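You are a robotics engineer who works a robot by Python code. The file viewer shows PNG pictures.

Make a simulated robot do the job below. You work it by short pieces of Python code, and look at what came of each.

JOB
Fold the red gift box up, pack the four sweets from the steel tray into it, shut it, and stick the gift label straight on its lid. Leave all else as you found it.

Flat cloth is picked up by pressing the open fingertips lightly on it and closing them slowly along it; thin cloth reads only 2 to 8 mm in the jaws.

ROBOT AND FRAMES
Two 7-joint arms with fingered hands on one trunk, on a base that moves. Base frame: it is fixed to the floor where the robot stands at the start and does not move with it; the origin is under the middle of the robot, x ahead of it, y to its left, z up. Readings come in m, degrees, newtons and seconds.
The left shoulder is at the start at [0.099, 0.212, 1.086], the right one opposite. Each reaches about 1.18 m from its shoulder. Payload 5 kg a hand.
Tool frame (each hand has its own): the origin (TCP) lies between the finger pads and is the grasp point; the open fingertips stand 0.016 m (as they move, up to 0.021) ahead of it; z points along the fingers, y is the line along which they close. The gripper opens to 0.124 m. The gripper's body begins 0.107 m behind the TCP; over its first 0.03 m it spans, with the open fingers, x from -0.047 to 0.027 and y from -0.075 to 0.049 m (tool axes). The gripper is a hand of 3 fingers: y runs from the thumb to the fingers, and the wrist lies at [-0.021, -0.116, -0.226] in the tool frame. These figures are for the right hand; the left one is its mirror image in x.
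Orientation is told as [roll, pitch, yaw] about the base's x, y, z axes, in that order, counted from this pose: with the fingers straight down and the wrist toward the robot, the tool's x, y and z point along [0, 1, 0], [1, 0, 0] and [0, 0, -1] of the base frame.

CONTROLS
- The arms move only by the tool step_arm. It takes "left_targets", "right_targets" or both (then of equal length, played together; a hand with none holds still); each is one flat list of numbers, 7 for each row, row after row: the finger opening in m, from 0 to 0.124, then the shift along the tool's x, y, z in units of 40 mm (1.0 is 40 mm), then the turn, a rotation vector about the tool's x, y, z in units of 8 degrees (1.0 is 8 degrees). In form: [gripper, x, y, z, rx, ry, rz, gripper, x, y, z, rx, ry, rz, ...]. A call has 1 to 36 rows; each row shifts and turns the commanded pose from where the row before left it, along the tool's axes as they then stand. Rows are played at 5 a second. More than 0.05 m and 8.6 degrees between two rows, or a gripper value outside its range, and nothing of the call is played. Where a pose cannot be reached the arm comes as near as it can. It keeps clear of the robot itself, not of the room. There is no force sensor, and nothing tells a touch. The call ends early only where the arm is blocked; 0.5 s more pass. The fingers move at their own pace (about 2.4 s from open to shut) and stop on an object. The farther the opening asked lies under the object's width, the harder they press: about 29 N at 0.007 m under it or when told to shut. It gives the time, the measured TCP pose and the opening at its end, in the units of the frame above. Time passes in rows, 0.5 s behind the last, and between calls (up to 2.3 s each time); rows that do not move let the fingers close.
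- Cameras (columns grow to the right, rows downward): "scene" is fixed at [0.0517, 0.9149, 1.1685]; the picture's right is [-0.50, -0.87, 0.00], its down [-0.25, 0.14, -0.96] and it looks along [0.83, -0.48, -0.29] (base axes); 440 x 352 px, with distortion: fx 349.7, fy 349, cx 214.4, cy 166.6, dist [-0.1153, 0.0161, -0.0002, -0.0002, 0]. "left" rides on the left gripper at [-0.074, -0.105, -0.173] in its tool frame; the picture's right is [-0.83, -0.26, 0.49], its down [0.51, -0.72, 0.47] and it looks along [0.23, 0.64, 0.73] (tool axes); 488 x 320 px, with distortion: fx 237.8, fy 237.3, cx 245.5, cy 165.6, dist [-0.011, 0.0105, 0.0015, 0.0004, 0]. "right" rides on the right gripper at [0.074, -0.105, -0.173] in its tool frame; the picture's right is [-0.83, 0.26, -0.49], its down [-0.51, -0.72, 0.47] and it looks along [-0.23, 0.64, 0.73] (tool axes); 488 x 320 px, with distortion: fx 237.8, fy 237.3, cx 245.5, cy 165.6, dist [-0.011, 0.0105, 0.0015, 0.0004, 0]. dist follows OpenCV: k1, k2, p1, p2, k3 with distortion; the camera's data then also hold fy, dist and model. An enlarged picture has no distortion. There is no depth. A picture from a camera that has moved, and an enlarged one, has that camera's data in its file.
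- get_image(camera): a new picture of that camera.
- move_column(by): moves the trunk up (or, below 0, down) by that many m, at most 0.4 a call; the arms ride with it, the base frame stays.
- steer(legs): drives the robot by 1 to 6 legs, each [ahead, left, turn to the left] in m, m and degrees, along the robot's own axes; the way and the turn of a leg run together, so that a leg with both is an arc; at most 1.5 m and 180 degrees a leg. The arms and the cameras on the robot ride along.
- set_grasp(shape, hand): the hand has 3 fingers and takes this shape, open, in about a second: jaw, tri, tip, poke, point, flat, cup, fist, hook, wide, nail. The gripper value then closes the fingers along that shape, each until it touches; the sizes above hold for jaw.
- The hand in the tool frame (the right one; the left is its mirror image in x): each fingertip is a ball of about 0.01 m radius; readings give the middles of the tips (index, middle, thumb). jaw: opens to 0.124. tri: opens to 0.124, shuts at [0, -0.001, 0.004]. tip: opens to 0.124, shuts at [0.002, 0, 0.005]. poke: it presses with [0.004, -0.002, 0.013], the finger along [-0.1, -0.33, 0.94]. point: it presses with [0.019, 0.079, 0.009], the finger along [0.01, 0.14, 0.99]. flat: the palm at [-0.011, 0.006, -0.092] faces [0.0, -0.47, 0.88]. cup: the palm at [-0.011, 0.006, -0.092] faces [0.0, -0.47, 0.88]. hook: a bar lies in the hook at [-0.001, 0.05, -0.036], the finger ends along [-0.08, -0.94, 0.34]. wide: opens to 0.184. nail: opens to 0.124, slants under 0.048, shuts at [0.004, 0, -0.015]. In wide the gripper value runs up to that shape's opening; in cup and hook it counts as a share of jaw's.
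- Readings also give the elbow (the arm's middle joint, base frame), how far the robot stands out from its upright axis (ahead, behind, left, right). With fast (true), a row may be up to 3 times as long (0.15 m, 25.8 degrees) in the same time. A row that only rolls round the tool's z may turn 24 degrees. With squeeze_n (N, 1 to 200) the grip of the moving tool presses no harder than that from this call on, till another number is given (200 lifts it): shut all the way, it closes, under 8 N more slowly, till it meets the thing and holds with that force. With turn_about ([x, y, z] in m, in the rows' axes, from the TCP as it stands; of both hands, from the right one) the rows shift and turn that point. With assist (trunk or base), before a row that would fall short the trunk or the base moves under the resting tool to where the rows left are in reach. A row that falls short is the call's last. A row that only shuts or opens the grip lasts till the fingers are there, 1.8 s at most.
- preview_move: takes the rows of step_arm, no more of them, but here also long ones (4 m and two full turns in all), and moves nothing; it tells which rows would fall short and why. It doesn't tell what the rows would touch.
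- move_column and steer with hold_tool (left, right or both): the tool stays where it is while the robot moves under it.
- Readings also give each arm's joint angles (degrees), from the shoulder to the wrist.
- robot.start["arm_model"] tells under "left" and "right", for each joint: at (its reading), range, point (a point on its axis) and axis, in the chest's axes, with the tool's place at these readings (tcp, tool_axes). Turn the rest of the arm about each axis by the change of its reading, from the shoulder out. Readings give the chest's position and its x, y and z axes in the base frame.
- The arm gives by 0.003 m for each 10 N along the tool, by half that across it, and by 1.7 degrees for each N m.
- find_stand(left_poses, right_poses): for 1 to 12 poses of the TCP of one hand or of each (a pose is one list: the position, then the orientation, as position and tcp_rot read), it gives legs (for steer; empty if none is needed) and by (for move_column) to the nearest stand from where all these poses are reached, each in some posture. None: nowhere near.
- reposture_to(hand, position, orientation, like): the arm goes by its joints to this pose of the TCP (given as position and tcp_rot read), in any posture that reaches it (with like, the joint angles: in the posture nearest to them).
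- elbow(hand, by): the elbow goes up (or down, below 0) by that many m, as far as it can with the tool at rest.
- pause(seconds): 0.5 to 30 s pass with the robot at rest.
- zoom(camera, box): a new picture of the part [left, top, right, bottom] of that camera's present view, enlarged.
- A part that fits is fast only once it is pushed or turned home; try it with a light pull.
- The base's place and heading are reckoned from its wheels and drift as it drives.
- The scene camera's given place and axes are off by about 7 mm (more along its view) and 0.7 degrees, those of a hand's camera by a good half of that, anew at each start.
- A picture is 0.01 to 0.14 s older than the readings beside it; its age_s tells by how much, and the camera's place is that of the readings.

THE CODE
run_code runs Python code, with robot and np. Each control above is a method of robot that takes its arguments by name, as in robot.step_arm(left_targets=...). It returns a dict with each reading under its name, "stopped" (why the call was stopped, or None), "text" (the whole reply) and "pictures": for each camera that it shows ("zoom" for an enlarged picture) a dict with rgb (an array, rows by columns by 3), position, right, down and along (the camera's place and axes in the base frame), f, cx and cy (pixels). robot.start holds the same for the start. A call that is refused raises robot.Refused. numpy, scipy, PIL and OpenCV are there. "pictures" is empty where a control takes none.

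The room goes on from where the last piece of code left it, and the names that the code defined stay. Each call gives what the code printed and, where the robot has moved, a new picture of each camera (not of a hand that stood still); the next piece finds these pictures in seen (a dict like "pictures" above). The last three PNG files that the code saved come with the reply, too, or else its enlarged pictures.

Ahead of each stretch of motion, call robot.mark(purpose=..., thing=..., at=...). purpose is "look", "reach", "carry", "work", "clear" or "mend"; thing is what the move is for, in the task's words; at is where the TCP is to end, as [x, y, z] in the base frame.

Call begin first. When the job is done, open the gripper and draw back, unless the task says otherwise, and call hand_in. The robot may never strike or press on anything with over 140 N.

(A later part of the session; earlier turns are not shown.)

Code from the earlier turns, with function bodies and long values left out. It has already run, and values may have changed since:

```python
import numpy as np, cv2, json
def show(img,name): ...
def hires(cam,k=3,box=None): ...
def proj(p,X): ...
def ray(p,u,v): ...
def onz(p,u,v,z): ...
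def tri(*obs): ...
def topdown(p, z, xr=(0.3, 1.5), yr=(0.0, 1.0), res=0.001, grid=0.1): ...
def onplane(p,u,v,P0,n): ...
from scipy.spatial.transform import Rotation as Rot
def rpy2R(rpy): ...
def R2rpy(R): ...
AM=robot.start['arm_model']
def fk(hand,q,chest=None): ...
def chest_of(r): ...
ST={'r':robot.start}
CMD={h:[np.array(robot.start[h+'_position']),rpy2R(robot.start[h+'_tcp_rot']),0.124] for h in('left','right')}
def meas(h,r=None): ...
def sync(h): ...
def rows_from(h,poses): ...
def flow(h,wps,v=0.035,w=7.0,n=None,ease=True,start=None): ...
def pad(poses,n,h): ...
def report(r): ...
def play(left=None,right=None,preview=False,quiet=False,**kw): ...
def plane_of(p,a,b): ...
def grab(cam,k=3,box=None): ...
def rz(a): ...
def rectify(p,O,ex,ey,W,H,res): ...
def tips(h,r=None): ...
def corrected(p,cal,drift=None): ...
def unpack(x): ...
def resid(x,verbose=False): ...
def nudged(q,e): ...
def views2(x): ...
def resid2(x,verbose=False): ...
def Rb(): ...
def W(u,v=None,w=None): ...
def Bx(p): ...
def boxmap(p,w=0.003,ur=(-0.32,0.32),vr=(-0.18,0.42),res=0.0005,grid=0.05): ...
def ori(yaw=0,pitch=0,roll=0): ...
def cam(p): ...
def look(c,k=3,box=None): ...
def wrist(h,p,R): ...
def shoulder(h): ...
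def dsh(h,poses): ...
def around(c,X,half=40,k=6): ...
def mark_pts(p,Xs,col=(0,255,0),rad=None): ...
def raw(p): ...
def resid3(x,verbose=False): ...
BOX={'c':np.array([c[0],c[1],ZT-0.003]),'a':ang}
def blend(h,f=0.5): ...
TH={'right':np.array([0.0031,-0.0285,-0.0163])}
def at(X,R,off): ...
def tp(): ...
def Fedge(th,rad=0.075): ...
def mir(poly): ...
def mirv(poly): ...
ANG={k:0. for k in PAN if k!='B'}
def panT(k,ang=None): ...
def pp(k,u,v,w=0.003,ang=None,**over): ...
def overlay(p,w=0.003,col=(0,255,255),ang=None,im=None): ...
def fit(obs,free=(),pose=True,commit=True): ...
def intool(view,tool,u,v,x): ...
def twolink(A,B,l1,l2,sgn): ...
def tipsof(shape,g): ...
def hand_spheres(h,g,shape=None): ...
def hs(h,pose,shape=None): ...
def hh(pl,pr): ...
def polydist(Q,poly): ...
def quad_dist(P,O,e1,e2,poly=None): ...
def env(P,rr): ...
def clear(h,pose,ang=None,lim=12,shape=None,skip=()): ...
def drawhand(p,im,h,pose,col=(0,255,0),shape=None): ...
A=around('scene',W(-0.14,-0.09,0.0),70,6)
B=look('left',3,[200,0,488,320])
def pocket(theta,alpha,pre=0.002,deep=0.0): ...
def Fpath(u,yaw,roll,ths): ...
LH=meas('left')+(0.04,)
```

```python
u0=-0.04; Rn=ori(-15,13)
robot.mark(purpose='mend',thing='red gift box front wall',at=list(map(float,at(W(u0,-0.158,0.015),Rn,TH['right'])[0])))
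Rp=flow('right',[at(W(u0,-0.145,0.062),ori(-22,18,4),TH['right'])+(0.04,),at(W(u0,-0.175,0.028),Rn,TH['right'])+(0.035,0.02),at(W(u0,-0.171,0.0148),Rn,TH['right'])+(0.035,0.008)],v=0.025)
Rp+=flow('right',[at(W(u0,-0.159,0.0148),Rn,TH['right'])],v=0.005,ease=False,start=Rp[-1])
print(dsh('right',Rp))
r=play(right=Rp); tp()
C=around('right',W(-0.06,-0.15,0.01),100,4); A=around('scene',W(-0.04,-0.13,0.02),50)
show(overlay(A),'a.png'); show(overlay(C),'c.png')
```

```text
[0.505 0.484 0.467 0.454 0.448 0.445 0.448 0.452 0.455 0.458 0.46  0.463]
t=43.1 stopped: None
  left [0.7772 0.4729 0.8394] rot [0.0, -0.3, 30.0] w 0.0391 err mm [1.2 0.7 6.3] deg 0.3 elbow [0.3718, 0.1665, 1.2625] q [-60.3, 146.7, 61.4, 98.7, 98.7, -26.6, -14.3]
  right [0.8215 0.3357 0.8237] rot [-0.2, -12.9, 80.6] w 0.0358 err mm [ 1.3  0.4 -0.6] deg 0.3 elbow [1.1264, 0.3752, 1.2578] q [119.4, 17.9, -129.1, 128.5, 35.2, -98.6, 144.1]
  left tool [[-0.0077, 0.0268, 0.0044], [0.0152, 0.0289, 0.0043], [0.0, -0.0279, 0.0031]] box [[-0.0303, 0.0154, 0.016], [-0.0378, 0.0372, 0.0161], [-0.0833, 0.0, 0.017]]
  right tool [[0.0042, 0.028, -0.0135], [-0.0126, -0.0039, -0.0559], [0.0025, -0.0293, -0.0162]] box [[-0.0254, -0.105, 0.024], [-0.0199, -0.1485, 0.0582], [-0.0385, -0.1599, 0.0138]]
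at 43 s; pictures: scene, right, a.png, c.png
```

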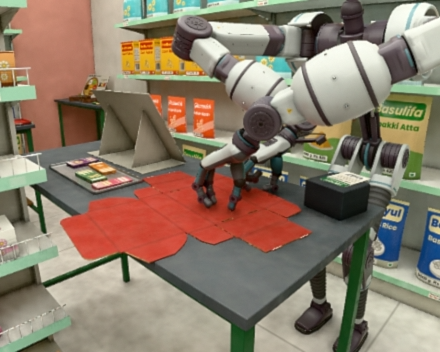

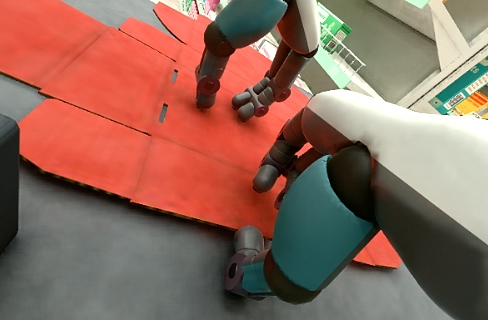

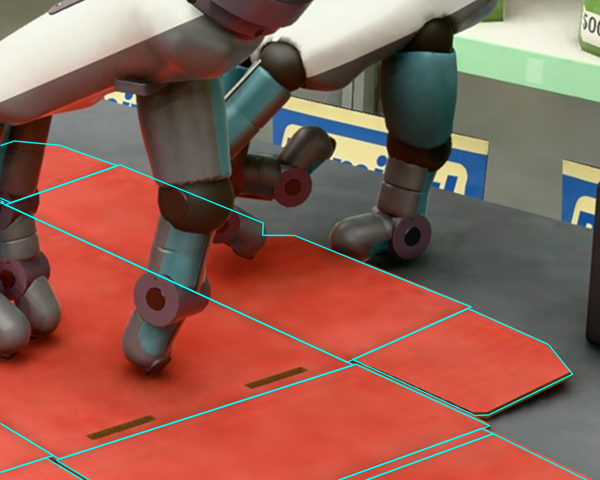

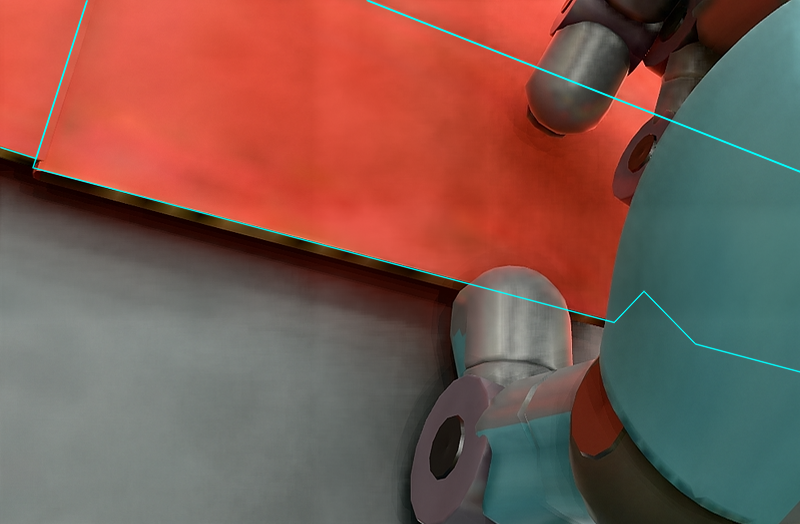

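```python
def Fpath(u,yaw,roll,ths,pre=0.003):
    out=[]
    for t in ths:
        pit=np.interp(t,[8,45,120],[13,35,35]); d=pocket(t,15-pit,pre,np.interp(t,[50,75],[0,0.012]))
        s=np.clip((t-55)/50,0,1)
        out.append(at(W(pp('F',u,-0.1514,0.0015,F=t)+[0,d[0],d[1]]),ori(-15+(yaw+15)*s,pit,roll*s),TH['right'])+(0.035,))
    return out
wp=Fpath(u0,-30,30,(7,12,18,24,30))
robot.mark(purpose='work',thing='red gift box front wall',at=list(map(float,wp[-1][0])))
r=play(right=flow('right',wp,v=0.005,w=3,ease=False)); tp(); ANG['F']=30
C=around('right',W(-0.06,-0.14,0.04),100,4); A=around('scene',W(-0.08,-0.13,0.03),60)
show(overlay(A),'a.png'); show(overlay(C),'c.png')
```

```text
t=45.1 stopped: None
  left [0.7772 0.4732 0.8394] rot [0.0, -0.3, 30.0] w 0.0391 err mm [1.2 1.  6.3] deg 0.3 elbow [0.3761, 0.1694, 1.2589] q [-59.9, 146.6, 61.5, 98.9, 98.7, -26.7, -14.2]
  right [0.8196 0.3466 0.858 ] rot [0.0, -25.8, 81.0] w 0.0356 err mm [ 0.2 -0.3  0.2] deg 0.4 elbow [1.0901, 0.3746, 1.2627] q [120.7, 13.3, -131.5, 130.0, 30.4, -110.6, 147.8]
  left tool [[-0.0084, 0.0277, 0.0043], [0.0152, 0.0289, 0.0043], [0.0007, -0.0286, 0.0028]] box [[-0.0292, 0.0155, 0.0161], [-0.0378, 0.0375, 0.0161], [-0.0842, 0.0007, 0.0173]]
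  right tool [[0.0042, 0.028, -0.0135], [-0.0126, -0.0039, -0.0559], [0.0016, -0.0288, -0.0167]] box [[-0.0276, -0.0987, 0.0632], [-0.0234, -0.1486, 0.0875], [-0.0384, -0.1502, 0.0414]]
at 45 s; pictures: scene, right, a.png, c.png
```

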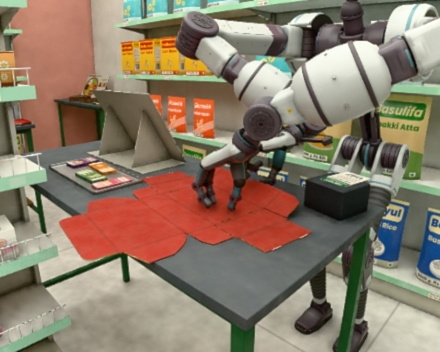

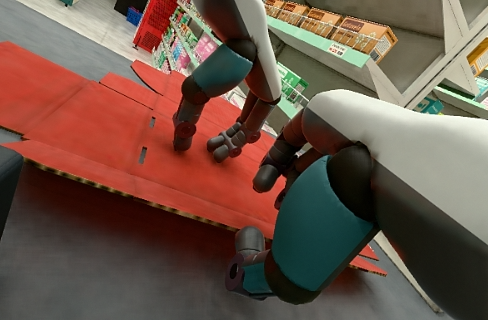

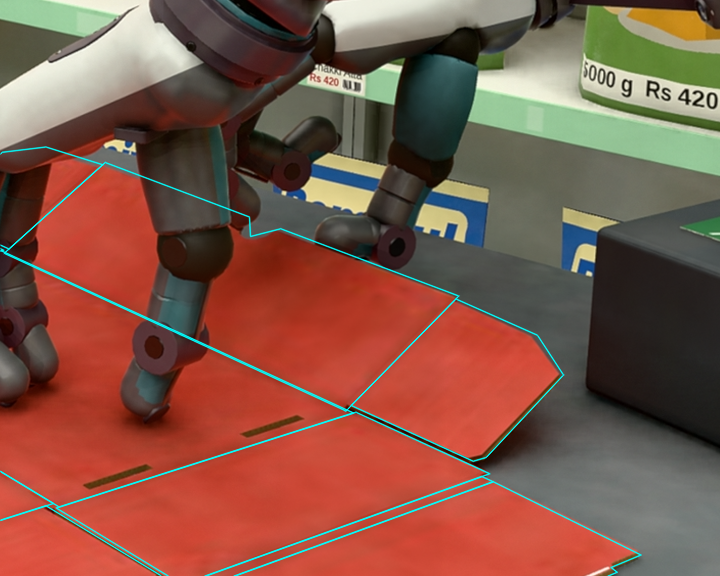

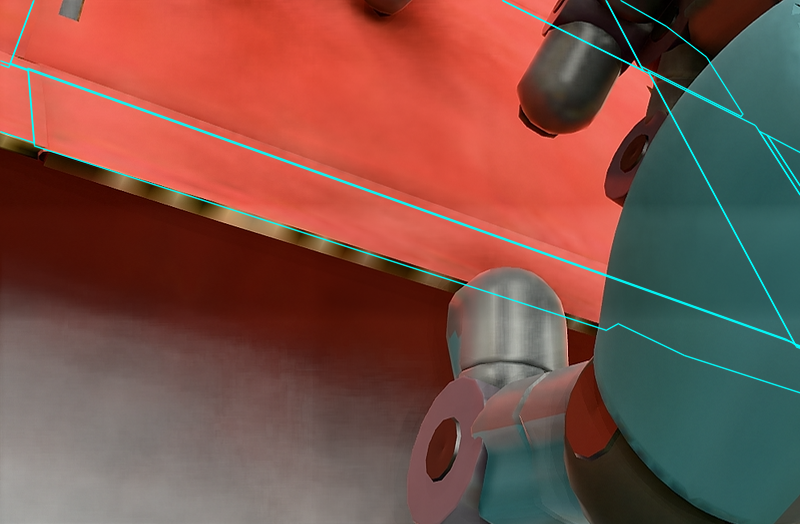

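```python
BOX['c']=W(0,0.001,0)
def Fpath(u,yaw,roll,ths,pre=0.002):
    out=[]
    for t in ths:
        pit=np.interp(t,[30,45,120],[26,30,30]); d=pocket(t,15-pit,pre,np.interp(t,[55,80],[0,0.012]))
        s=np.clip((t-45)/55,0,1)
        out.append(at(W(pp('F',u,-0.1514,0.0015,F=t)+[0,d[0],d[1]]),ori(-15+(yaw+15)*s,pit,roll*s),TH['right'])+(0.035,))
    return out
wp=Fpath(u0,-28,30,(38,46,54,62,70,78,86,94,102))
print([hh(LH,p) for p in wp[-3:]])
Rp=flow('right',wp,v=0.008,w=4); play(right=Rp,preview=True)
```

```text
[(36, 'palm', 'idx2'), (35, 'idx1', 'idx2'), (30, 'idx1', 'idx2')]
12 rows; every row is in reach
right fingertips at the last pose, as now bent (base frame): [[0.835, 0.431, 0.905], [0.839, 0.377, 0.914], [0.805, 0.389, 0.882]]
at 45 s; pictures: scene
```

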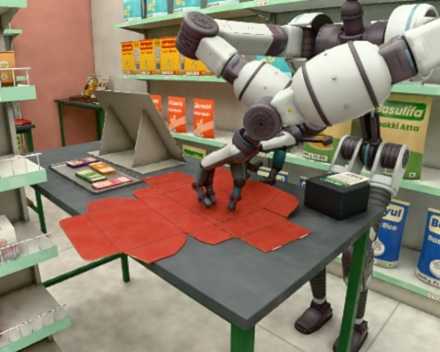

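```python
robot.mark(purpose='work',thing='red gift box front wall',at=list(map(float,wp[-1][0])))
r=play(right=Rp); tp(); ANG['F']=102
C=look('right',2); A=around('scene',W(-0.08,-0.08,0.04),70)
show(overlay(A),'a.png'); show(overlay(C),'c.png')
```

```text
t=48.0 stopped: None
  left [0.7767 0.4734 0.8389] rot [0.1, -0.3, 30.2] w 0.0391 err mm [0.7 1.2 5.8] deg 0.4 elbow [0.372, 0.1685, 1.2609] q [-60.0, 146.6, 61.4, 98.9, 98.6, -26.7, -14.1]
  right [0.8195 0.4175 0.8806] rot [33.3, -25.7, 51.9] w 0.0352 err mm [ 1.1 -0.8 -0.4] deg 0.4 elbow [1.1736, 0.3684, 1.1906] q [110.8, 23.5, -123.3, 125.4, 12.7, -115.0, 163.3]
  left tool [[-0.0084, 0.0277, 0.0043], [0.0152, 0.0289, 0.0043], [0.0003, -0.0282, 0.0034]] box [[-0.0297, 0.0148, 0.0156], [-0.0383, 0.0368, 0.0157], [-0.0842, -0.0004, 0.0162]]
  right tool [[0.0042, 0.028, -0.0135], [-0.0126, -0.0039, -0.0559], [0.002, -0.0294, -0.0162]] box [[-0.0052, -0.0377, 0.0859], [-0.0061, -0.0925, 0.0957], [-0.039, -0.0776, 0.0619]]
at 48 s; pictures: scene, right, a.png, c.png
```

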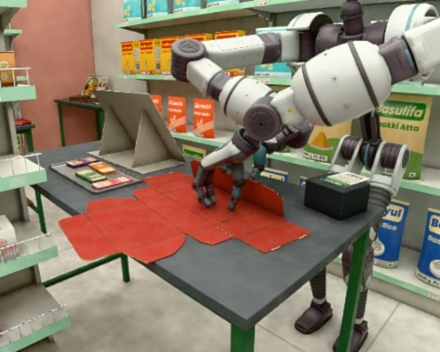

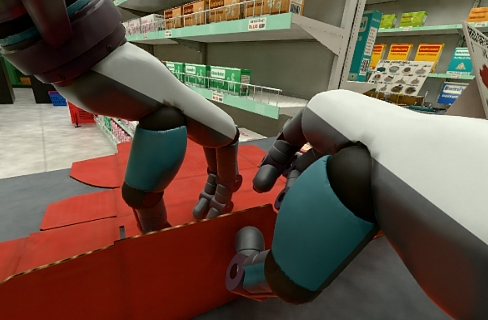

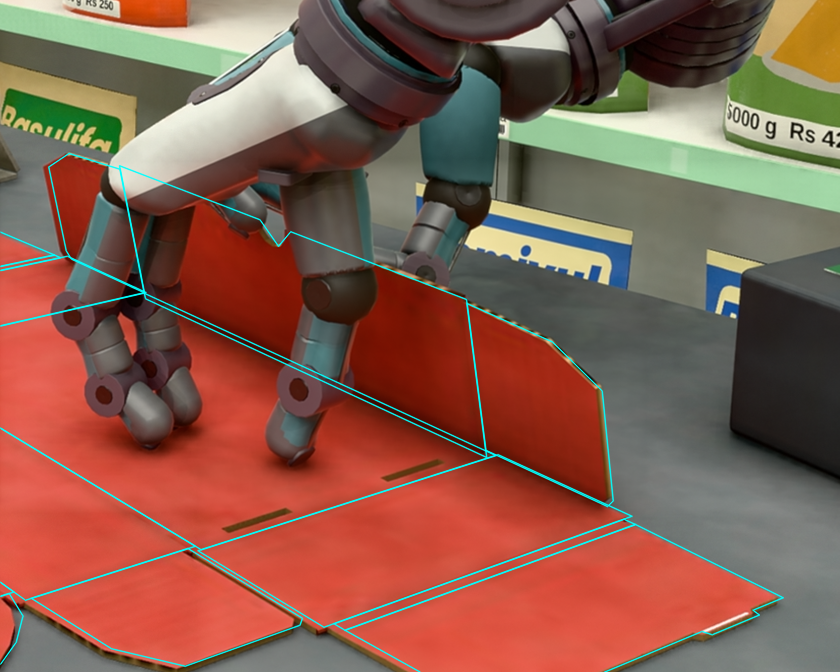

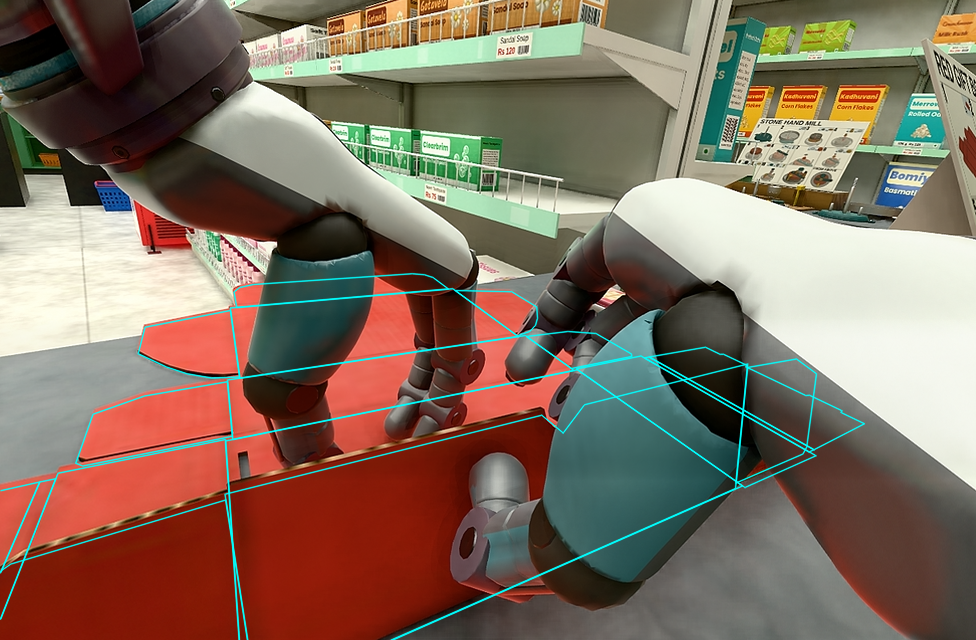

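```python
p,R,g=CMD['right']
tgt=p+Rb()@np.array([0,-0.03,0.002])
robot.mark(purpose='work',thing='red gift box front wall',at=list(map(float,tgt)))
r=play(right=flow('right',[(tgt,R)],v=0.012)); tp(); ANG['F']=80
C=look('right',2); A=around('scene',W(-0.08,-0.08,0.04),70)
show(overlay(A),'a.png'); show(overlay(C),'c.png')
```

```text
t=49.2 stopped: None
  left [0.7767 0.4735 0.8389] rot [0.0, -0.2, 30.0] w 0.0391 err mm [0.7 1.3 5.8] deg 0.2 elbow [0.3713, 0.1685, 1.2629] q [-60.3, 146.7, 61.4, 98.7, 98.7, -26.6, -14.3]
  right [0.8213 0.4015 0.8812] rot [33.6, -25.4, 51.8] w 0.0346 err mm [-0.1 13.  -1.8] deg 0.3 elbow [1.1376, 0.378, 1.2291] q [115.7, 19.0, -129.5, 127.1, 19.0, -115.1, 172.3]
  left tool [[-0.0084, 0.0277, 0.0043], [0.0152, 0.0289, 0.0043], [0.0003, -0.0282, 0.0034]] box [[-0.0296, 0.0148, 0.0156], [-0.0382, 0.0368, 0.0156], [-0.0842, -0.0002, 0.0163]]
  right tool [[0.0042, 0.028, -0.0135], [-0.0126, -0.0039, -0.0559], [0.0032, -0.0267, -0.0173]] box [[-0.0048, -0.0538, 0.0863], [-0.0056, -0.1085, 0.0962], [-0.0378, -0.0922, 0.0652]]
at 49 s; pictures: scene, right, a.png, c.png
```

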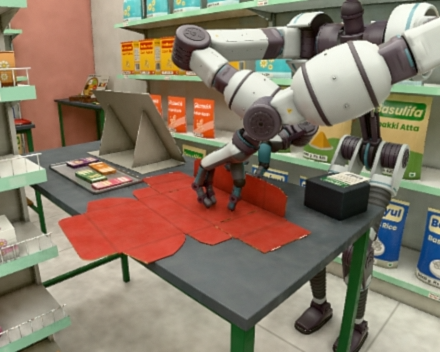

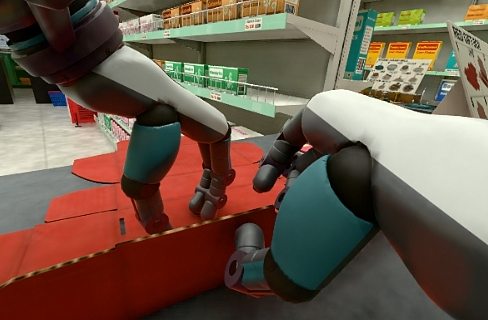

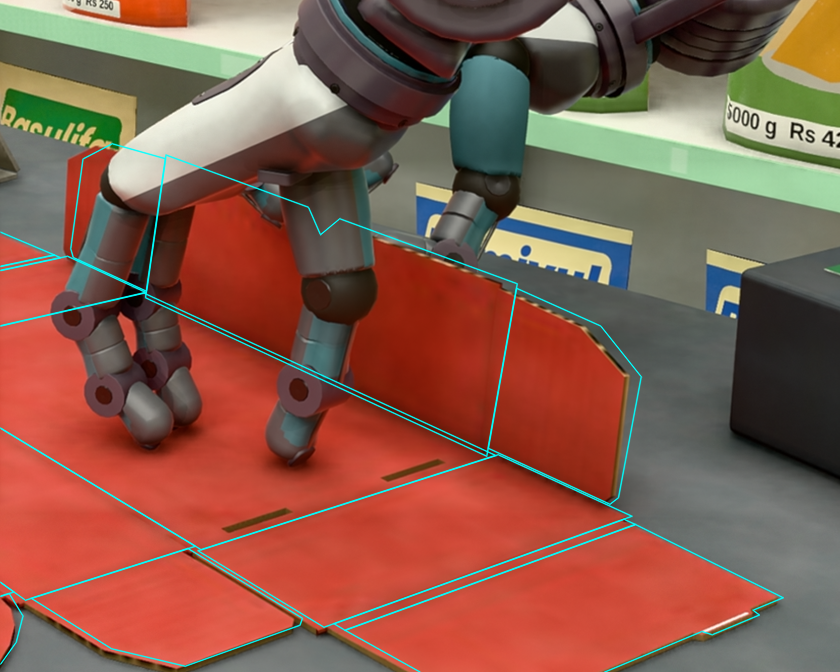

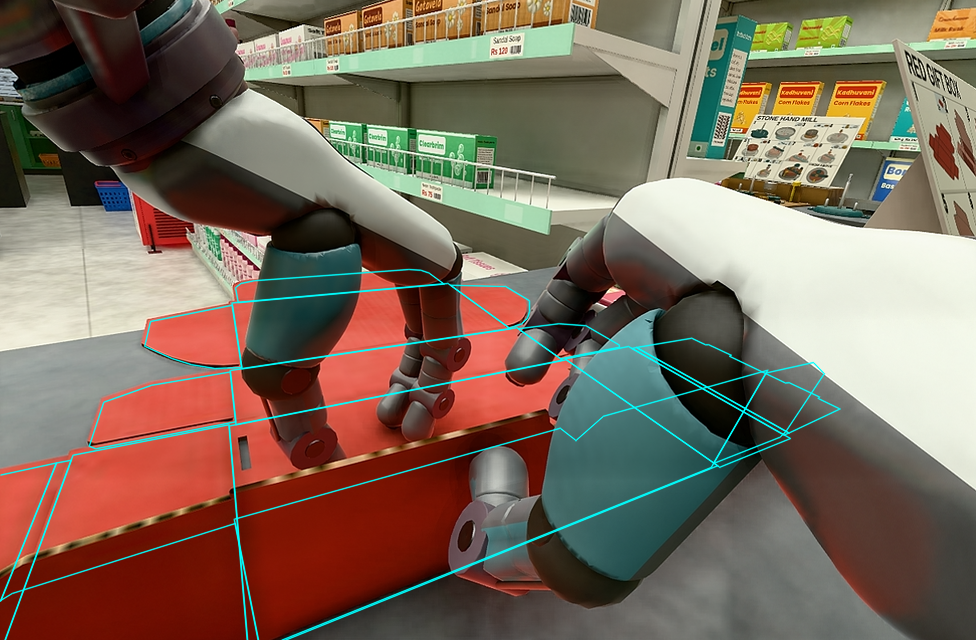

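```python
print(r['text'])
def rodr(a,t):
    K=np.array([[0,-a[2],a[1]],[a[2],0,-a[0]],[-a[1],a[0],0]]); return np.eye(3)+np.sin(t)*K+(1-np.cos(t))*K@K
MD={h:(np.array(AM[h]['axis'])/np.linalg.norm(AM[h]['axis'],axis=1)[:,None],np.array(AM[h]['point']),np.array(AM[h]['at']),np.array(AM[h]['range'])) for h in AM}
def fk2(h,q,ch):
    ax,pt,q0,_=MD[h]; R=ch[1].copy(); t=ch[0].copy(); P=[];A=[]
    for i in range(7):
        P.append(R@pt[i]+t); A.append(R@ax[i]); Ri=rodr(ax[i],np.radians(q[i]-q0[i])); t=t+R@(pt[i]-Ri@pt[i]); R=R@Ri
    return R@np.array(AM[h]['tcp'])+t,R@np.array(AM[h]['tool_axes']).T,np.array(P),np.array(A)
def jac(h,q,ch):
    p,R,P,A=fk2(h,q,ch); return p,R,np.vstack([np.cross(A,p-P).T,A.T]),P
def ikstep(h,q,pos,Rt,ch,it=30):
    q=np.array(q,float)
    for _ in range(it):
        p,R,J,P=jac(h,q,ch); e=np.r_[pos-p,Rot.from_matrix(Rt@R.T).as_rotvec()]
        if np.abs(e).max()<2e-4: return q,True
        dq=J.T@np.linalg.solve(J@J.T+1e-4*np.eye(6),e); q+=np.degrees(dq)*min(1,0.35/np.abs(dq).max())
    return q,False
def margin(h,q): rg=MD[h][3]; m=np.minimum(q-rg[:,0],rg[:,1]-q); return m.min(),int(m.argmin())+1
def family(h,pose,q=None,ch=None,span=28):
    ch=ch or chest_of(ST['r']); q,ok=ikstep(h,ST['r'][h+'_joint angles'] if q is None else q,pose[0],pose[1],ch,80)
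    if not ok: return []
    out=[q]
    for sg in(1,-1):
        qq=q.copy(); prev=None
        for _ in range(span):
            J=jac(h,qq,ch)[2]; nv=np.linalg.svd(J)[2][-1]
            if prev is None: nv=nv*np.sign(nv[2])*sg
            elif nv@prev<0: nv=-nv
            prev=nv; qq,ok=ikstep(h,qq+nv*7,pose[0],pose[1],ch,6)
            if not ok: break
            out.append(qq)
    return out
def best(h,pose,ch=None,q=None):
    F=family(h,pose,q,ch)
    if not F: return 'no ik'
    ch=ch or chest_of(ST['r']); q=max(F,key=lambda q:margin(h,q)[0]); m=margin(h,q)
    return 'margin %.0f j%d'%m,np.round(q).astype(int).tolist(),np.round(Bx(fk2(h,q,ch)[2][3]),2).tolist()
_play=play
def play(left=None,right=None,preview=False,**kw):
    r=_play(left,right,preview,**kw)
    if not preview:
        for k in r:
            if k not in robot.start and 'allow a turn' not in k: print('  NOTE',k,':',r[k])
    return r
print(best('right',meas('right')))
for y,p_,ro in((0,25,0),(20,25,0),(20,10,0),(40,25,0),(20,25,20)):
    print(y,p_,ro,best('right',at(W(0.06,-0.1,0.06),ori(y,p_,ro),TH['right'])))
```

```text
time: 49.2
left_position: [0.7767, 0.4735, 0.8389]
left_tcp_rot: [0.0, -0.2, 30.0]
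left_width: 0.0391
left_shape: jaw
left_fingertips: [[-0.0084, 0.0277, 0.0043], [0.0152, 0.0289, 0.0043], [0.0003, -0.0282, 0.0034]]
left_joint angles: [-60.3, 146.7, 61.4, 98.7, 98.7, -26.6, -14.3]
left_elbow: [0.3713, 0.1685, 1.2629]
right_position: [0.8213, 0.4015, 0.8812]
right_tcp_rot: [33.6, -25.4, 51.8]
right_width: 0.0346
right_shape: nail
right_fingertips: [[0.0042, 0.028, -0.0135], [-0.0126, -0.0039, -0.0559], [0.0032, -0.0267, -0.0173]]
right_joint angles: [115.7, 19.0, -129.5, 127.1, 19.0, -115.1, 172.3]
right_elbow: [1.1376, 0.378, 1.2291]
right hand out of reach, approached as far as the arm can: row 3 (row 3: joint 6, 7 at its end (1 is at the shoulder); short by 0.006 m and 0.0 degrees)
right joints allow a turn about the tool's z of: [0.0, -150.0]
trunk travel left (down, up): [-0.445, 0.118]
robot x, y, heading: [0.9146, -0.2146, 102.1]
stands out: [0.752, 0.26, 0.541, 0.428]
chest position: [0.9026, -0.1671, 1.2624]
chest axes: [[-0.1865, 0.8796, -0.4376], [-0.9782, -0.2075, -0.0002], [-0.091, 0.4281, 0.8992]]
('margin 17 j4', [23, 2, -34, 127, -53, -76, 77], [0.2, -0.59, -0.05])
0 25 0 ('margin 9 j4', [33, 28, -33, 135, -17, -81, 47], [0.41, -0.49, 0.01])
20 25 0 ('margin 9 j4', [124, 48, -136, 135, -7, -67, 115], [0.51, -0.22, 0.46])
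20 10 0 ('margin 12 j4', [127, 47, -131, 132, 17, -59, 102], [0.51, -0.22, 0.48])
40 25 0 ('margin 13 j4', [123, 56, -133, 131, -14, -40, 104], [0.56, -0.27, 0.44])
20 25 20 ('margin 12 j4', [122, 55, -135, 132, -17, -52, 133], [0.56, -0.27, 0.44])
at 49 s; pictures: none, as the robot has not moved
```

```python
sync('right')
TH6=np.array([0.0007,-0.0411,-0.0065])
Rn=ori(15,20,0)
wp=[at(W(-0.005,-0.108,0.064),ori(-12,26,18),0.6*TH['right']+0.4*TH6)+(0.045,),at(W(0.06,-0.125,0.058),Rn,TH6)+(0.06,)]
Rp=flow('right',wp,v=0.02,w=6); rr_=play(right=Rp,preview=True)
print([clear('right',p,{'F':80}) for p in Rp[::2]])
if 'every row' in rr_['text']:
    robot.mark(purpose='reach',thing='red gift box front wall',at=list(map(float,wp[-1][0])))
    r=play(right=Rp); tp(); ANG['F']=70
    C=look('right',2); A=around('scene',W(-0.08,-0.08,0.04),70)
    show(overlay(A),'a.png'); show(overlay(C),'c.png')
```

```text
11 rows; every row is in reach
right fingertips at the last pose, as now bent (base frame): [[0.883, 0.406, 0.908], [0.914, 0.371, 0.937], [0.902, 0.357, 0.892]]
[{'F': (-5, 'thtip')}, {'F': (3, 'thtip')}, {'F': (11, 'thtip')}, {}, {}, {}]
t=51.9 stopped: None
  left [0.7768 0.4733 0.8389] rot [0.0, -0.2, 30.0] w 0.0393 err mm [0.8 1.1 5.8] deg 0.2 elbow [0.3753, 0.1682, 1.2632] q [-60.1, 146.6, 61.4, 98.8, 98.7, -26.7, -14.2]
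  right [0.8935 0.3863 0.8864] rot [0.0, -19.9, 110.9] w 0.0597 err mm [-0.8 -2.1  1.3] deg 0.2 elbow [1.3741, 0.2944, 1.2442] q [118.4, 49.7, -125.3, 137.8, 4.2, -72.9, 106.7]
  left tool [[-0.0084, 0.0277, 0.0043], [0.0152, 0.0289, 0.0043], [0.0003, -0.0282, 0.0034]] box [[-0.0296, 0.0146, 0.0156], [-0.0381, 0.0366, 0.0156], [-0.0841, -0.0004, 0.0163]]
  right tool [[0.0018, 0.04, -0.0046], [-0.0126, -0.0039, -0.0559], [0.0004, -0.0416, -0.0057]] box [[0.0379, -0.0531, 0.0852], [0.0672, -0.106, 0.1185], [0.0594, -0.1271, 0.0585]]
at 52 s; pictures: scene, right, a.png, c.png
```

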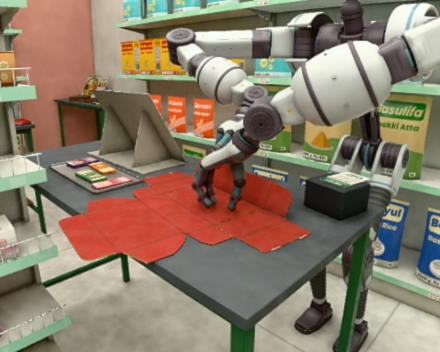

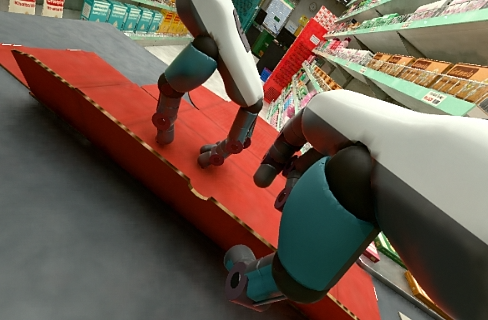

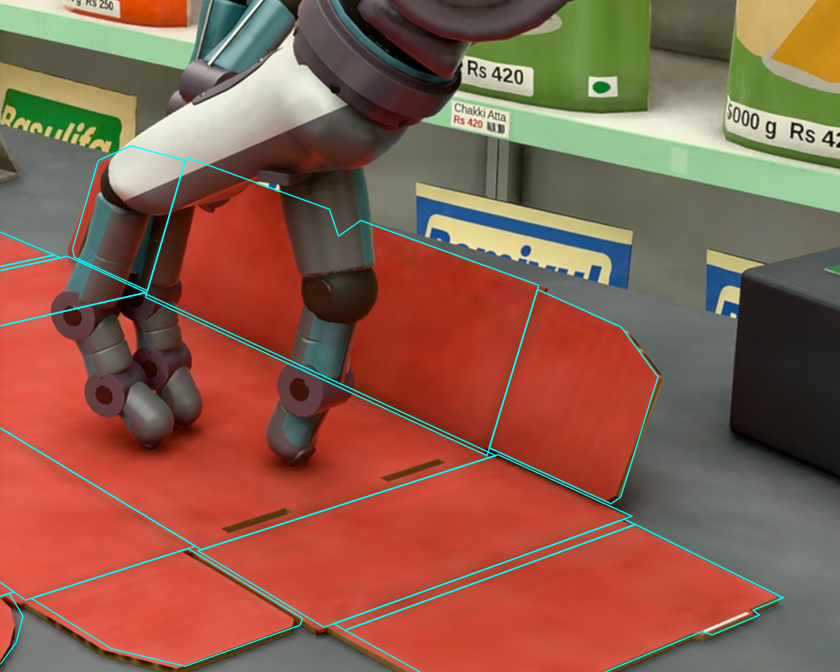

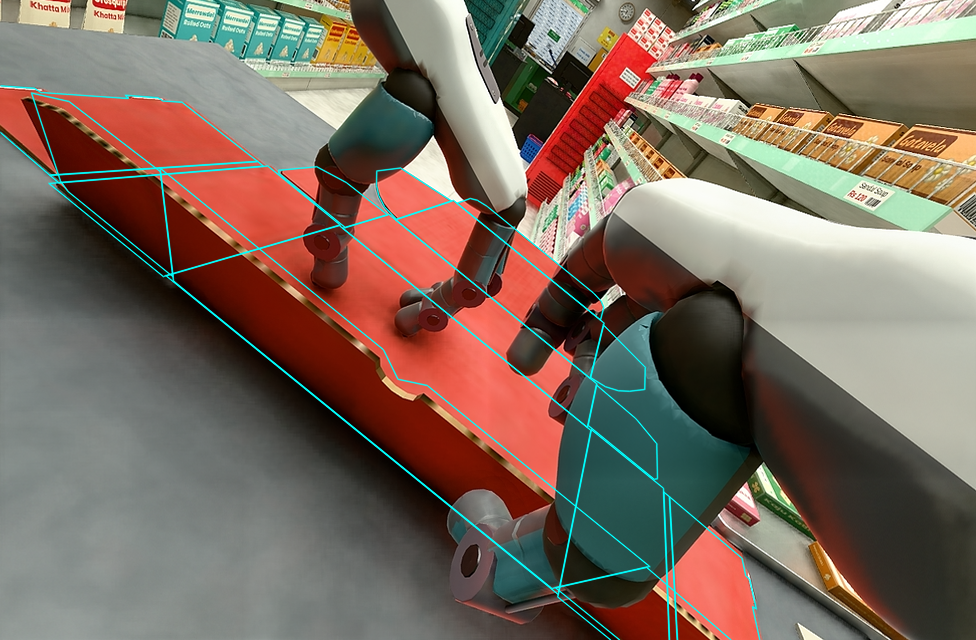

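```python
blend('right',0.7)
fit([(A,'FL',545,288),(A,'eFL',658,378),(A,'sLB',256,521),(A,'sLF',412,470),(C,'nL',380,364),(C,'nR',425,394)],free=['F'])
def push_pt(k,u,v,th,gap=0.0104,**over):
    o=dict(over); o[k]=th; return pp(k,u,v,-gap,**o)
Rn=ori(5,20,5)
wp=[at(W(push_pt('F',0.08,-0.137,t,0.0115)),Rn,TH6)+(0.06,) for t in(68,80,92,104,116,127)]
print([hh(LH,p) for p in wp]); print(clear('right',wp[-1],{'F':127})); print(clear('left',LH,{'F':130}))
Rp=flow('right',wp,v=0.012); play(right=Rp,preview=True); print(dsh('right',Rp))
```

```text
box [0.8364 0.4732 0.8191] 6.34 moved(box frame) mm [1.  4.8 0. ] {'F': np.float64(63.3)}
 res [2.3 1.8 1.2 0.7 2.7 2.9] nudge mm [array([ 0. ,  0.1, -0.1]), array([-0.2, -0.4, -0.2])]
[(69, 'idx1', 'idx2'), (66, 'idx1', 'idx2'), (62, 'idx1', 'idxtip'), (58, 'idx1', 'idxtip'), (56, 'idx1', 'idxtip'), (54, 'idx1', 'idxtip')]
{'F': (1, 'thtip')}
{'table': (6, 'midtip'), 'B': (3, 'midtip'), 'F': (2, 'th2')}
10 rows; every row is in reach
right fingertips at the last pose, as now bent (base frame): [[0.909, 0.508, 0.903], [0.937, 0.454, 0.934], [0.921, 0.433, 0.876]]
[0.401 0.404 0.408 0.414 0.42  0.428 0.437 0.448 0.458 0.464]
at 52 s; pictures: scene
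```

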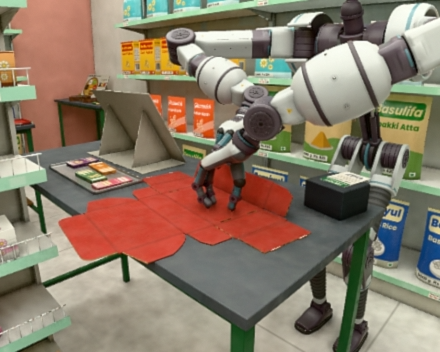

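```python
A=around('scene',W(-0.1,0.02,0.02),125,5); B=look('left',3,[200,0,488,320])
show(overlay(A),'a.png'); show(overlay(B),'b.png')
```

```text
at 52 s; pictures: a.png, b.png
```

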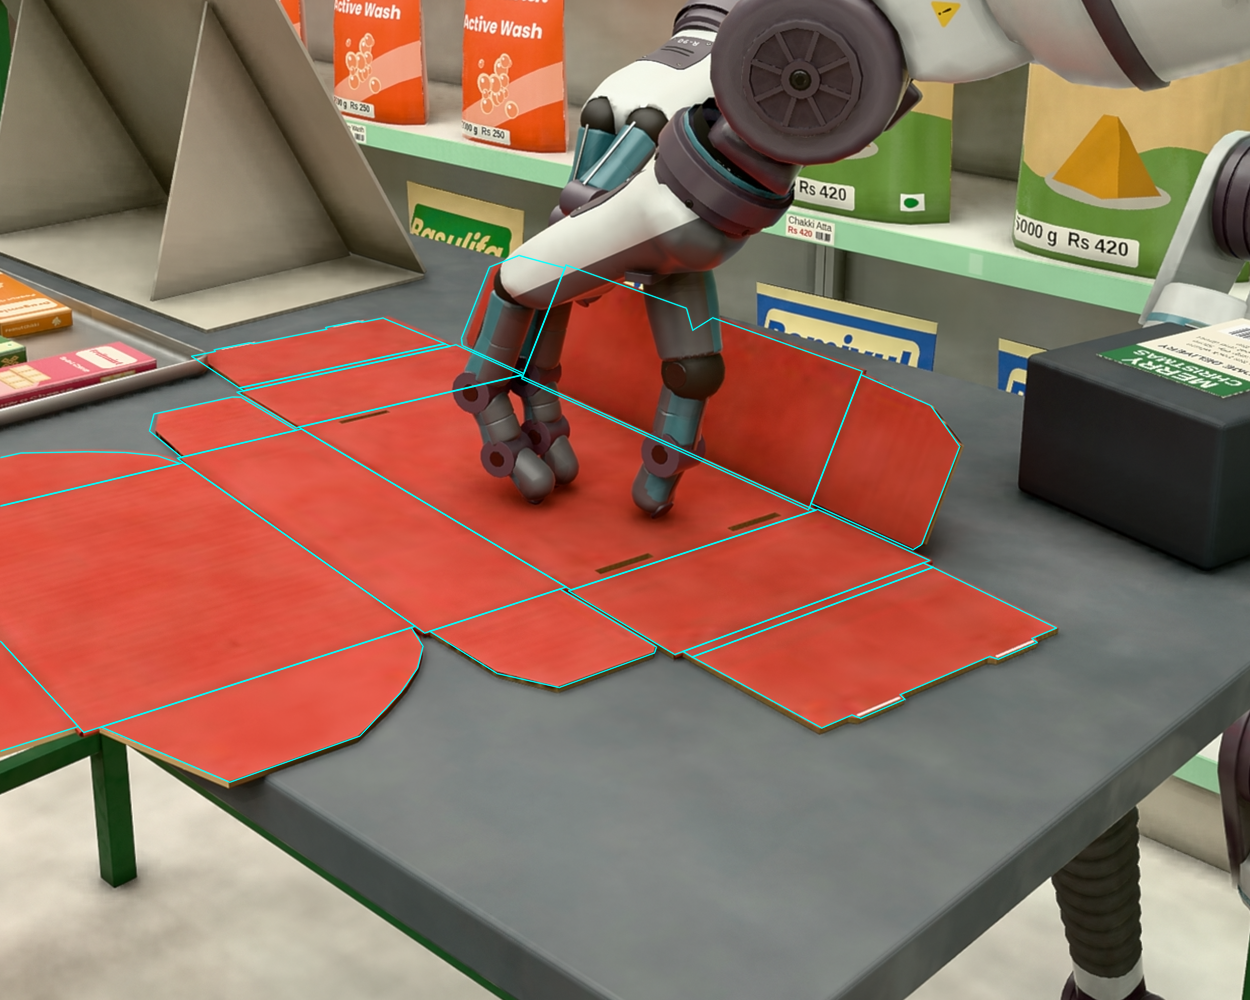

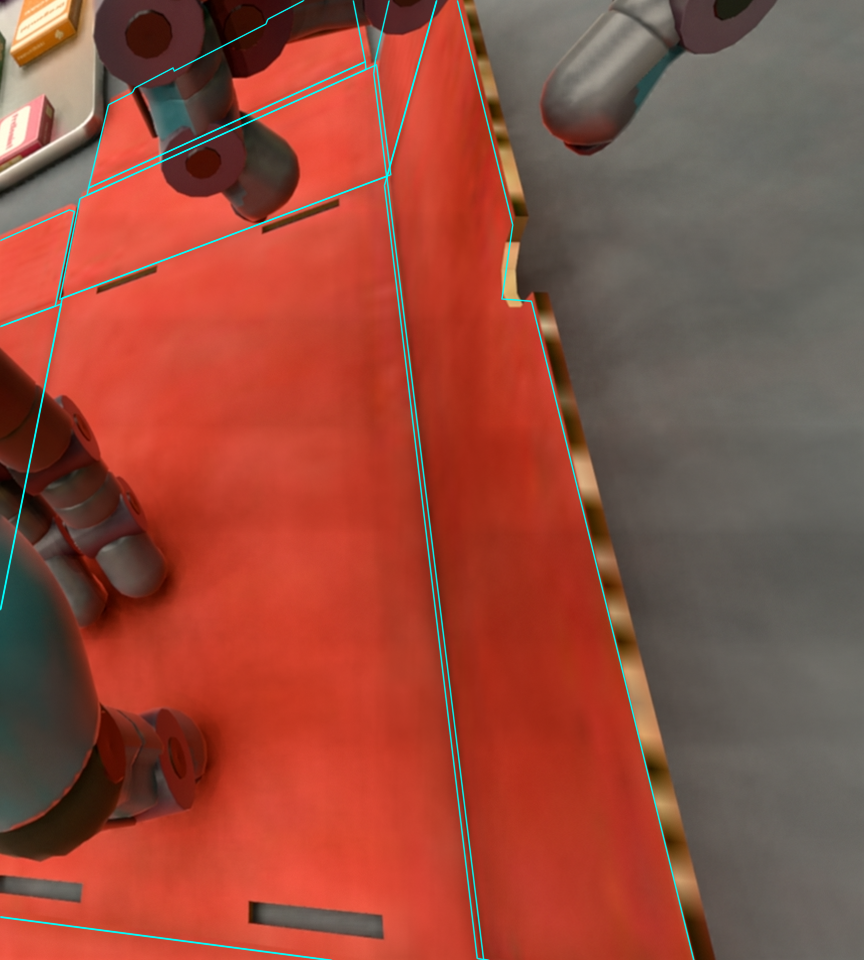

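```python
wp=[at(W(push_pt('F',0.06,-0.137,t,0.0115)),Rn,TH6)+(0.06,) for t in(68,80,92,104,116,127)]
print([hh(LH,p) for p in wp])
Rp=flow('right',wp,v=0.016)
robot.mark(purpose='work',thing='red gift box front wall',at=list(map(float,wp[-1][0])))
r=play(right=Rp); tp(); ANG['F']=127
C=look('right',2); A=around('scene',W(-0.08,-0.06,0.04),70)
show(overlay(A),'a.png'); show(overlay(C),'c.png')
```

```text
[(52, 'idx1', 'idx2'), (48, 'idx1', 'idx2'), (44, 'idx1', 'idxtip'), (40, 'idx1', 'idxtip'), (37, 'idx1', 'idxtip'), (35, 'idx1', 'idxtip')]
t=53.8 stopped: None
  left [0.7767 0.4731 0.839 ] rot [0.1, -0.2, 30.0] w 0.0393 err mm [0.7 0.9 5.9] deg 0.2 elbow [0.3717, 0.1667, 1.2614] q [-59.7, 146.5, 61.5, 99.0, 98.6, -26.8, -14.0]
  right [0.8959 0.469  0.8844] rot [5.3, -19.4, 99.7] w 0.0601 err mm [ 1.  -1.  -0.2] deg 0.5 elbow [1.3726, 0.2992, 1.2404] q [117.9, 49.2, -120.5, 128.5, 10.2, -69.4, 111.0]
  left tool [[-0.0084, 0.0277, 0.0043], [0.0152, 0.0289, 0.0043], [0.0003, -0.0282, 0.0034]] box [[-0.0306, 0.0099, 0.0157], [-0.0389, 0.032, 0.0157], [-0.0853, -0.0045, 0.0164]]
  right tool [[0.0018, 0.04, -0.0046], [-0.0126, -0.0039, -0.0559], [0.0004, -0.0416, -0.0057]] box [[0.0552, 0.0252, 0.083], [0.0777, -0.0315, 0.1154], [0.0612, -0.0518, 0.0568]]
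at 54 s; pictures: scene, right, a.png, c.png
```

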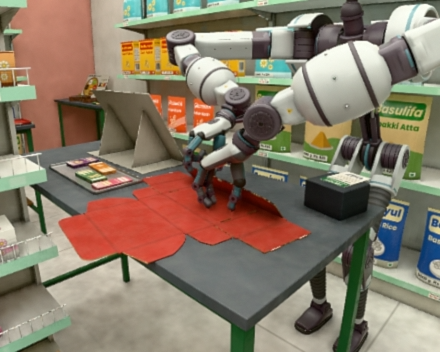

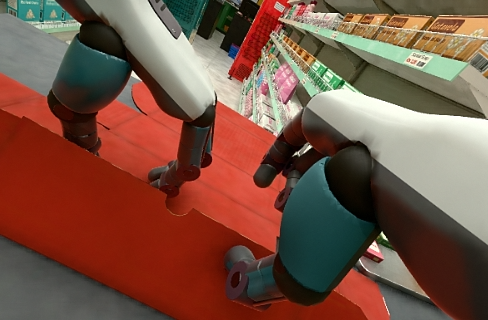

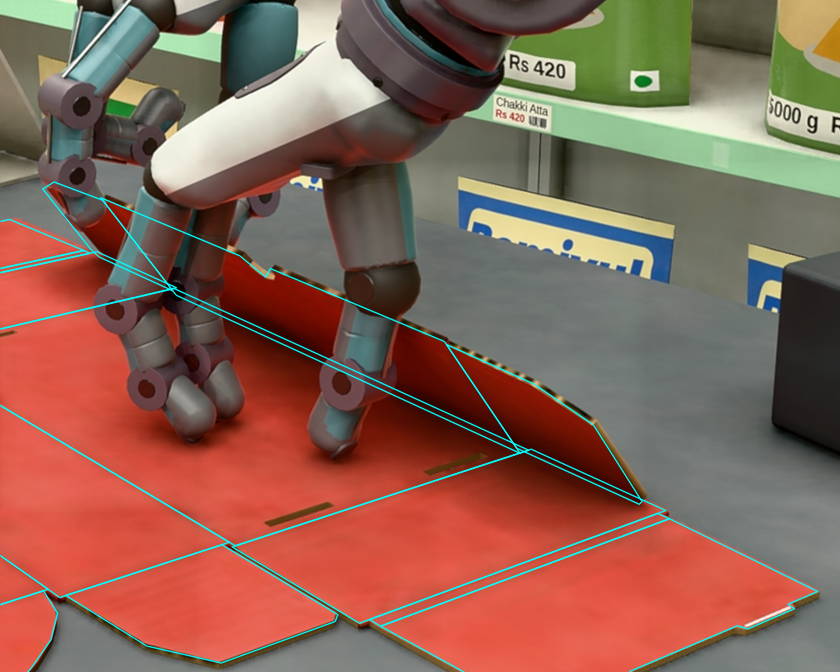

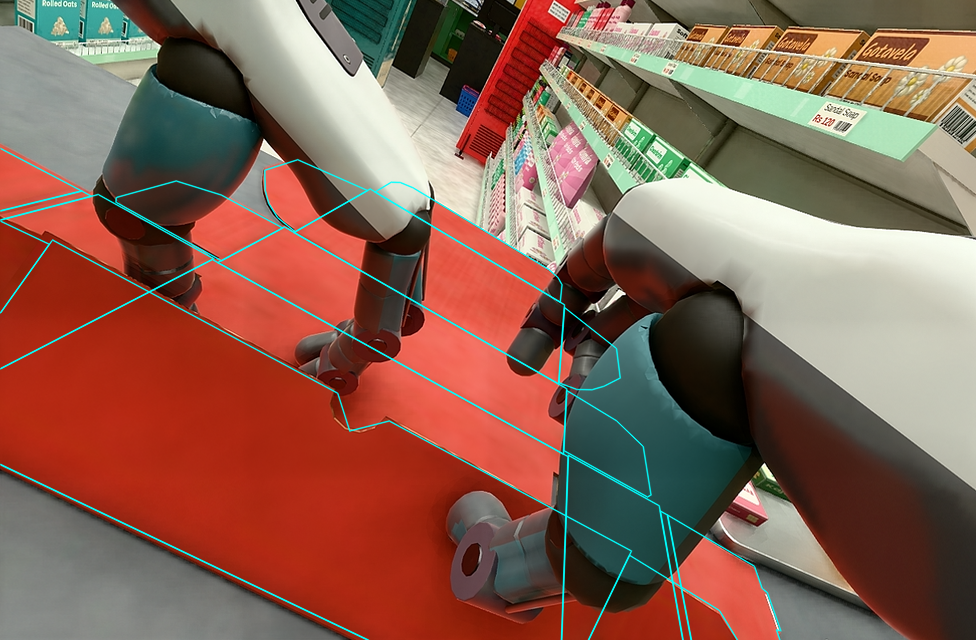

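```python
wp=[at(W(0.06,-0.085,0.060),Rn,TH6)+(0.06,),at(W(0.06,-0.125,0.05),Rn,TH6)+(0.06,)]
Rp=flow('right',wp,v=0.018)
robot.mark(purpose='work',thing='red gift box front wall',at=list(map(float,wp[-1][0])))
r=play(right=Rp,quiet=True)
p,R,g=CMD['left']; tgt=p+Rb()@np.array([-0.02,-0.004,0.001])
robot.mark(purpose='carry',thing='red gift box',at=list(map(float,tgt)))
r=play(left=flow('left',[(tgt,R)],v=0.008)); tp(); ANG['F']=90
BOX['c']=W(-0.02,-0.004,0)
C=look('right',2); A=around('scene',W(-0.1,0.0,0.02),125,4)
show(overlay(A),'a.png'); show(overlay(C),'c.png')
```

```text
t=56.7 stopped: None
  left [0.7607 0.4671 0.8397] rot [-0.1, -0.4, 29.9] w 0.0398 err mm [4.2 1.  5.6] deg 0.4 elbow [0.358, 0.155, 1.2563] q [-59.5, 144.2, 61.7, 100.1, 99.8, -27.1, -16.5]
  right [0.904  0.3979 0.876 ] rot [5.4, -19.9, 99.7] w 0.0598 err mm [ 0.9  2.  -1. ] deg 0.2 elbow [1.3762, 0.293, 1.2233] q [115.8, 49.9, -122.8, 137.1, 4.9, -78.0, 114.2]
  left tool [[-0.0083, 0.031, 0.0053], [0.0152, 0.0289, 0.0043], [0.0002, -0.0279, 0.0028]] box [[-0.0441, 0.0071, 0.0155], [-0.0554, 0.0278, 0.0165], [-0.1015, -0.0087, 0.0176]]
  right tool [[0.0018, 0.04, -0.0046], [-0.0126, -0.0039, -0.0559], [0.0004, -0.0416, -0.0057]] box [[0.0554, -0.0465, 0.075], [0.078, -0.1034, 0.1068], [0.0614, -0.1233, 0.0481]]
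at 57 s; pictures: scene, right, left, a.png, c.png
```

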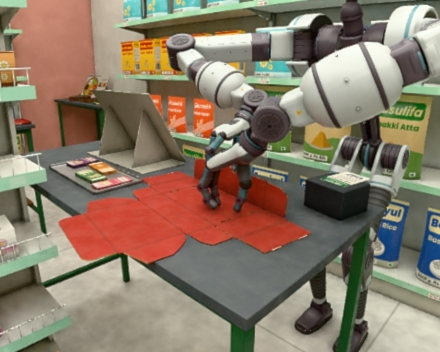

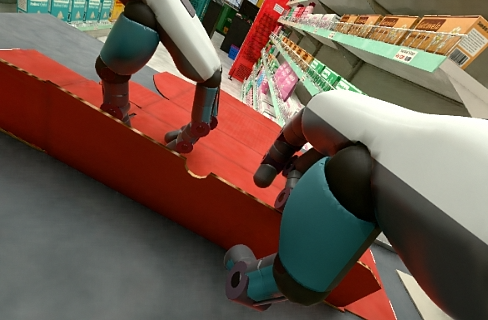

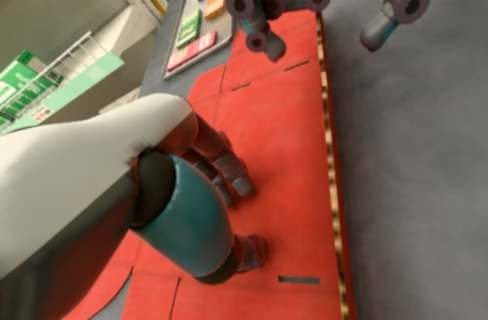

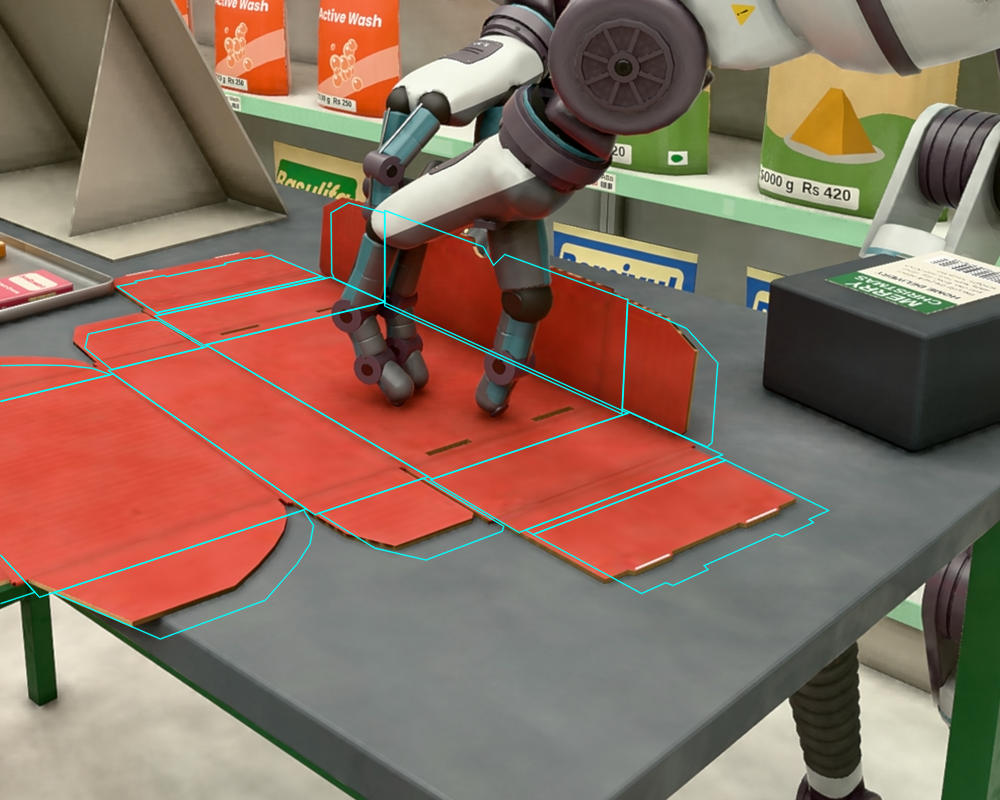

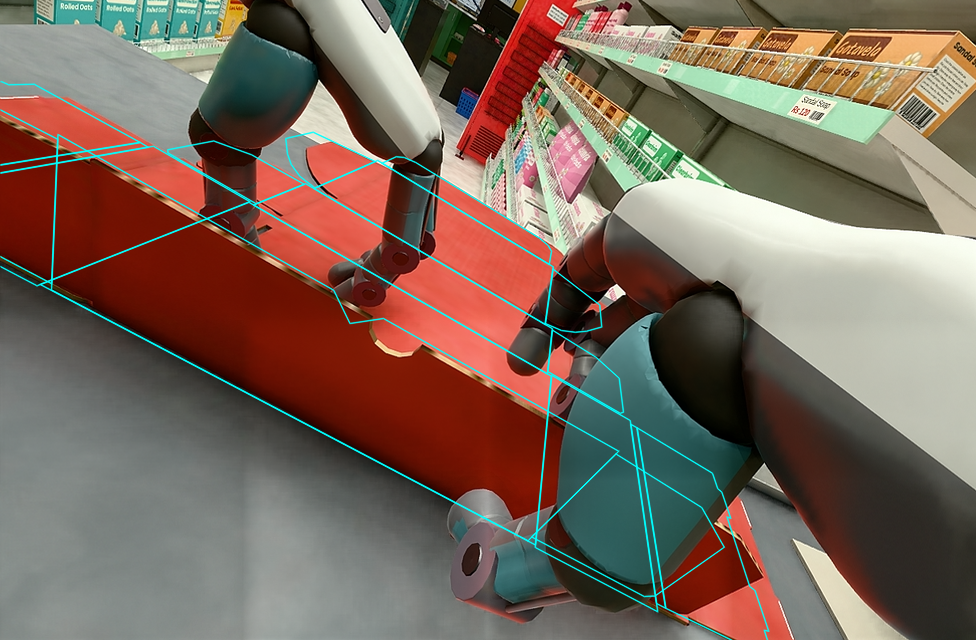

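```python
BOX['c']=W(0.02,0.004,0)
fit([(A,'sLB',448,447),(A,'sLF',553,413),(A,'sRB',239,329),(A,'ILB',605,579),(A,'ILF',795,498),(A,'DLc',133,622),(A,'FL',612,289),(A,'eFL',694,349),(C,'nL',374,318),(C,'nR',422,346),(C,'FL',92,155)],free=['F'])
tp()
```

```text
box [0.8361 0.4716 0.8191] 6.14 moved(box frame) mm [-0.5 -1.6  0. ] {'F': np.float64(83.3)}
 res [0.6 1.4 0.6 1.6 0.5 1.7 0.8 2.9 2.5 0.8 3.2] nudge mm [array([ 0. , -0.1, -0. ]), array([-0.1,  0.3, -2.4])]
  left tool [[-0.0083, 0.031, 0.0053], [0.0152, 0.0289, 0.0043], [0.0002, -0.0279, 0.0028]] box [[-0.0437, 0.0085, 0.0155], [-0.0551, 0.0291, 0.0165], [-0.101, -0.0075, 0.0176]]
  right tool [[0.0018, 0.04, -0.0046], [-0.0126, -0.0039, -0.0559], [0.0004, -0.0416, -0.0057]] box [[0.0561, -0.0447, 0.075], [0.0788, -0.1016, 0.1068], [0.0624, -0.1215, 0.0481]]
at 57 s; pictures: none, as the robot has not moved
```

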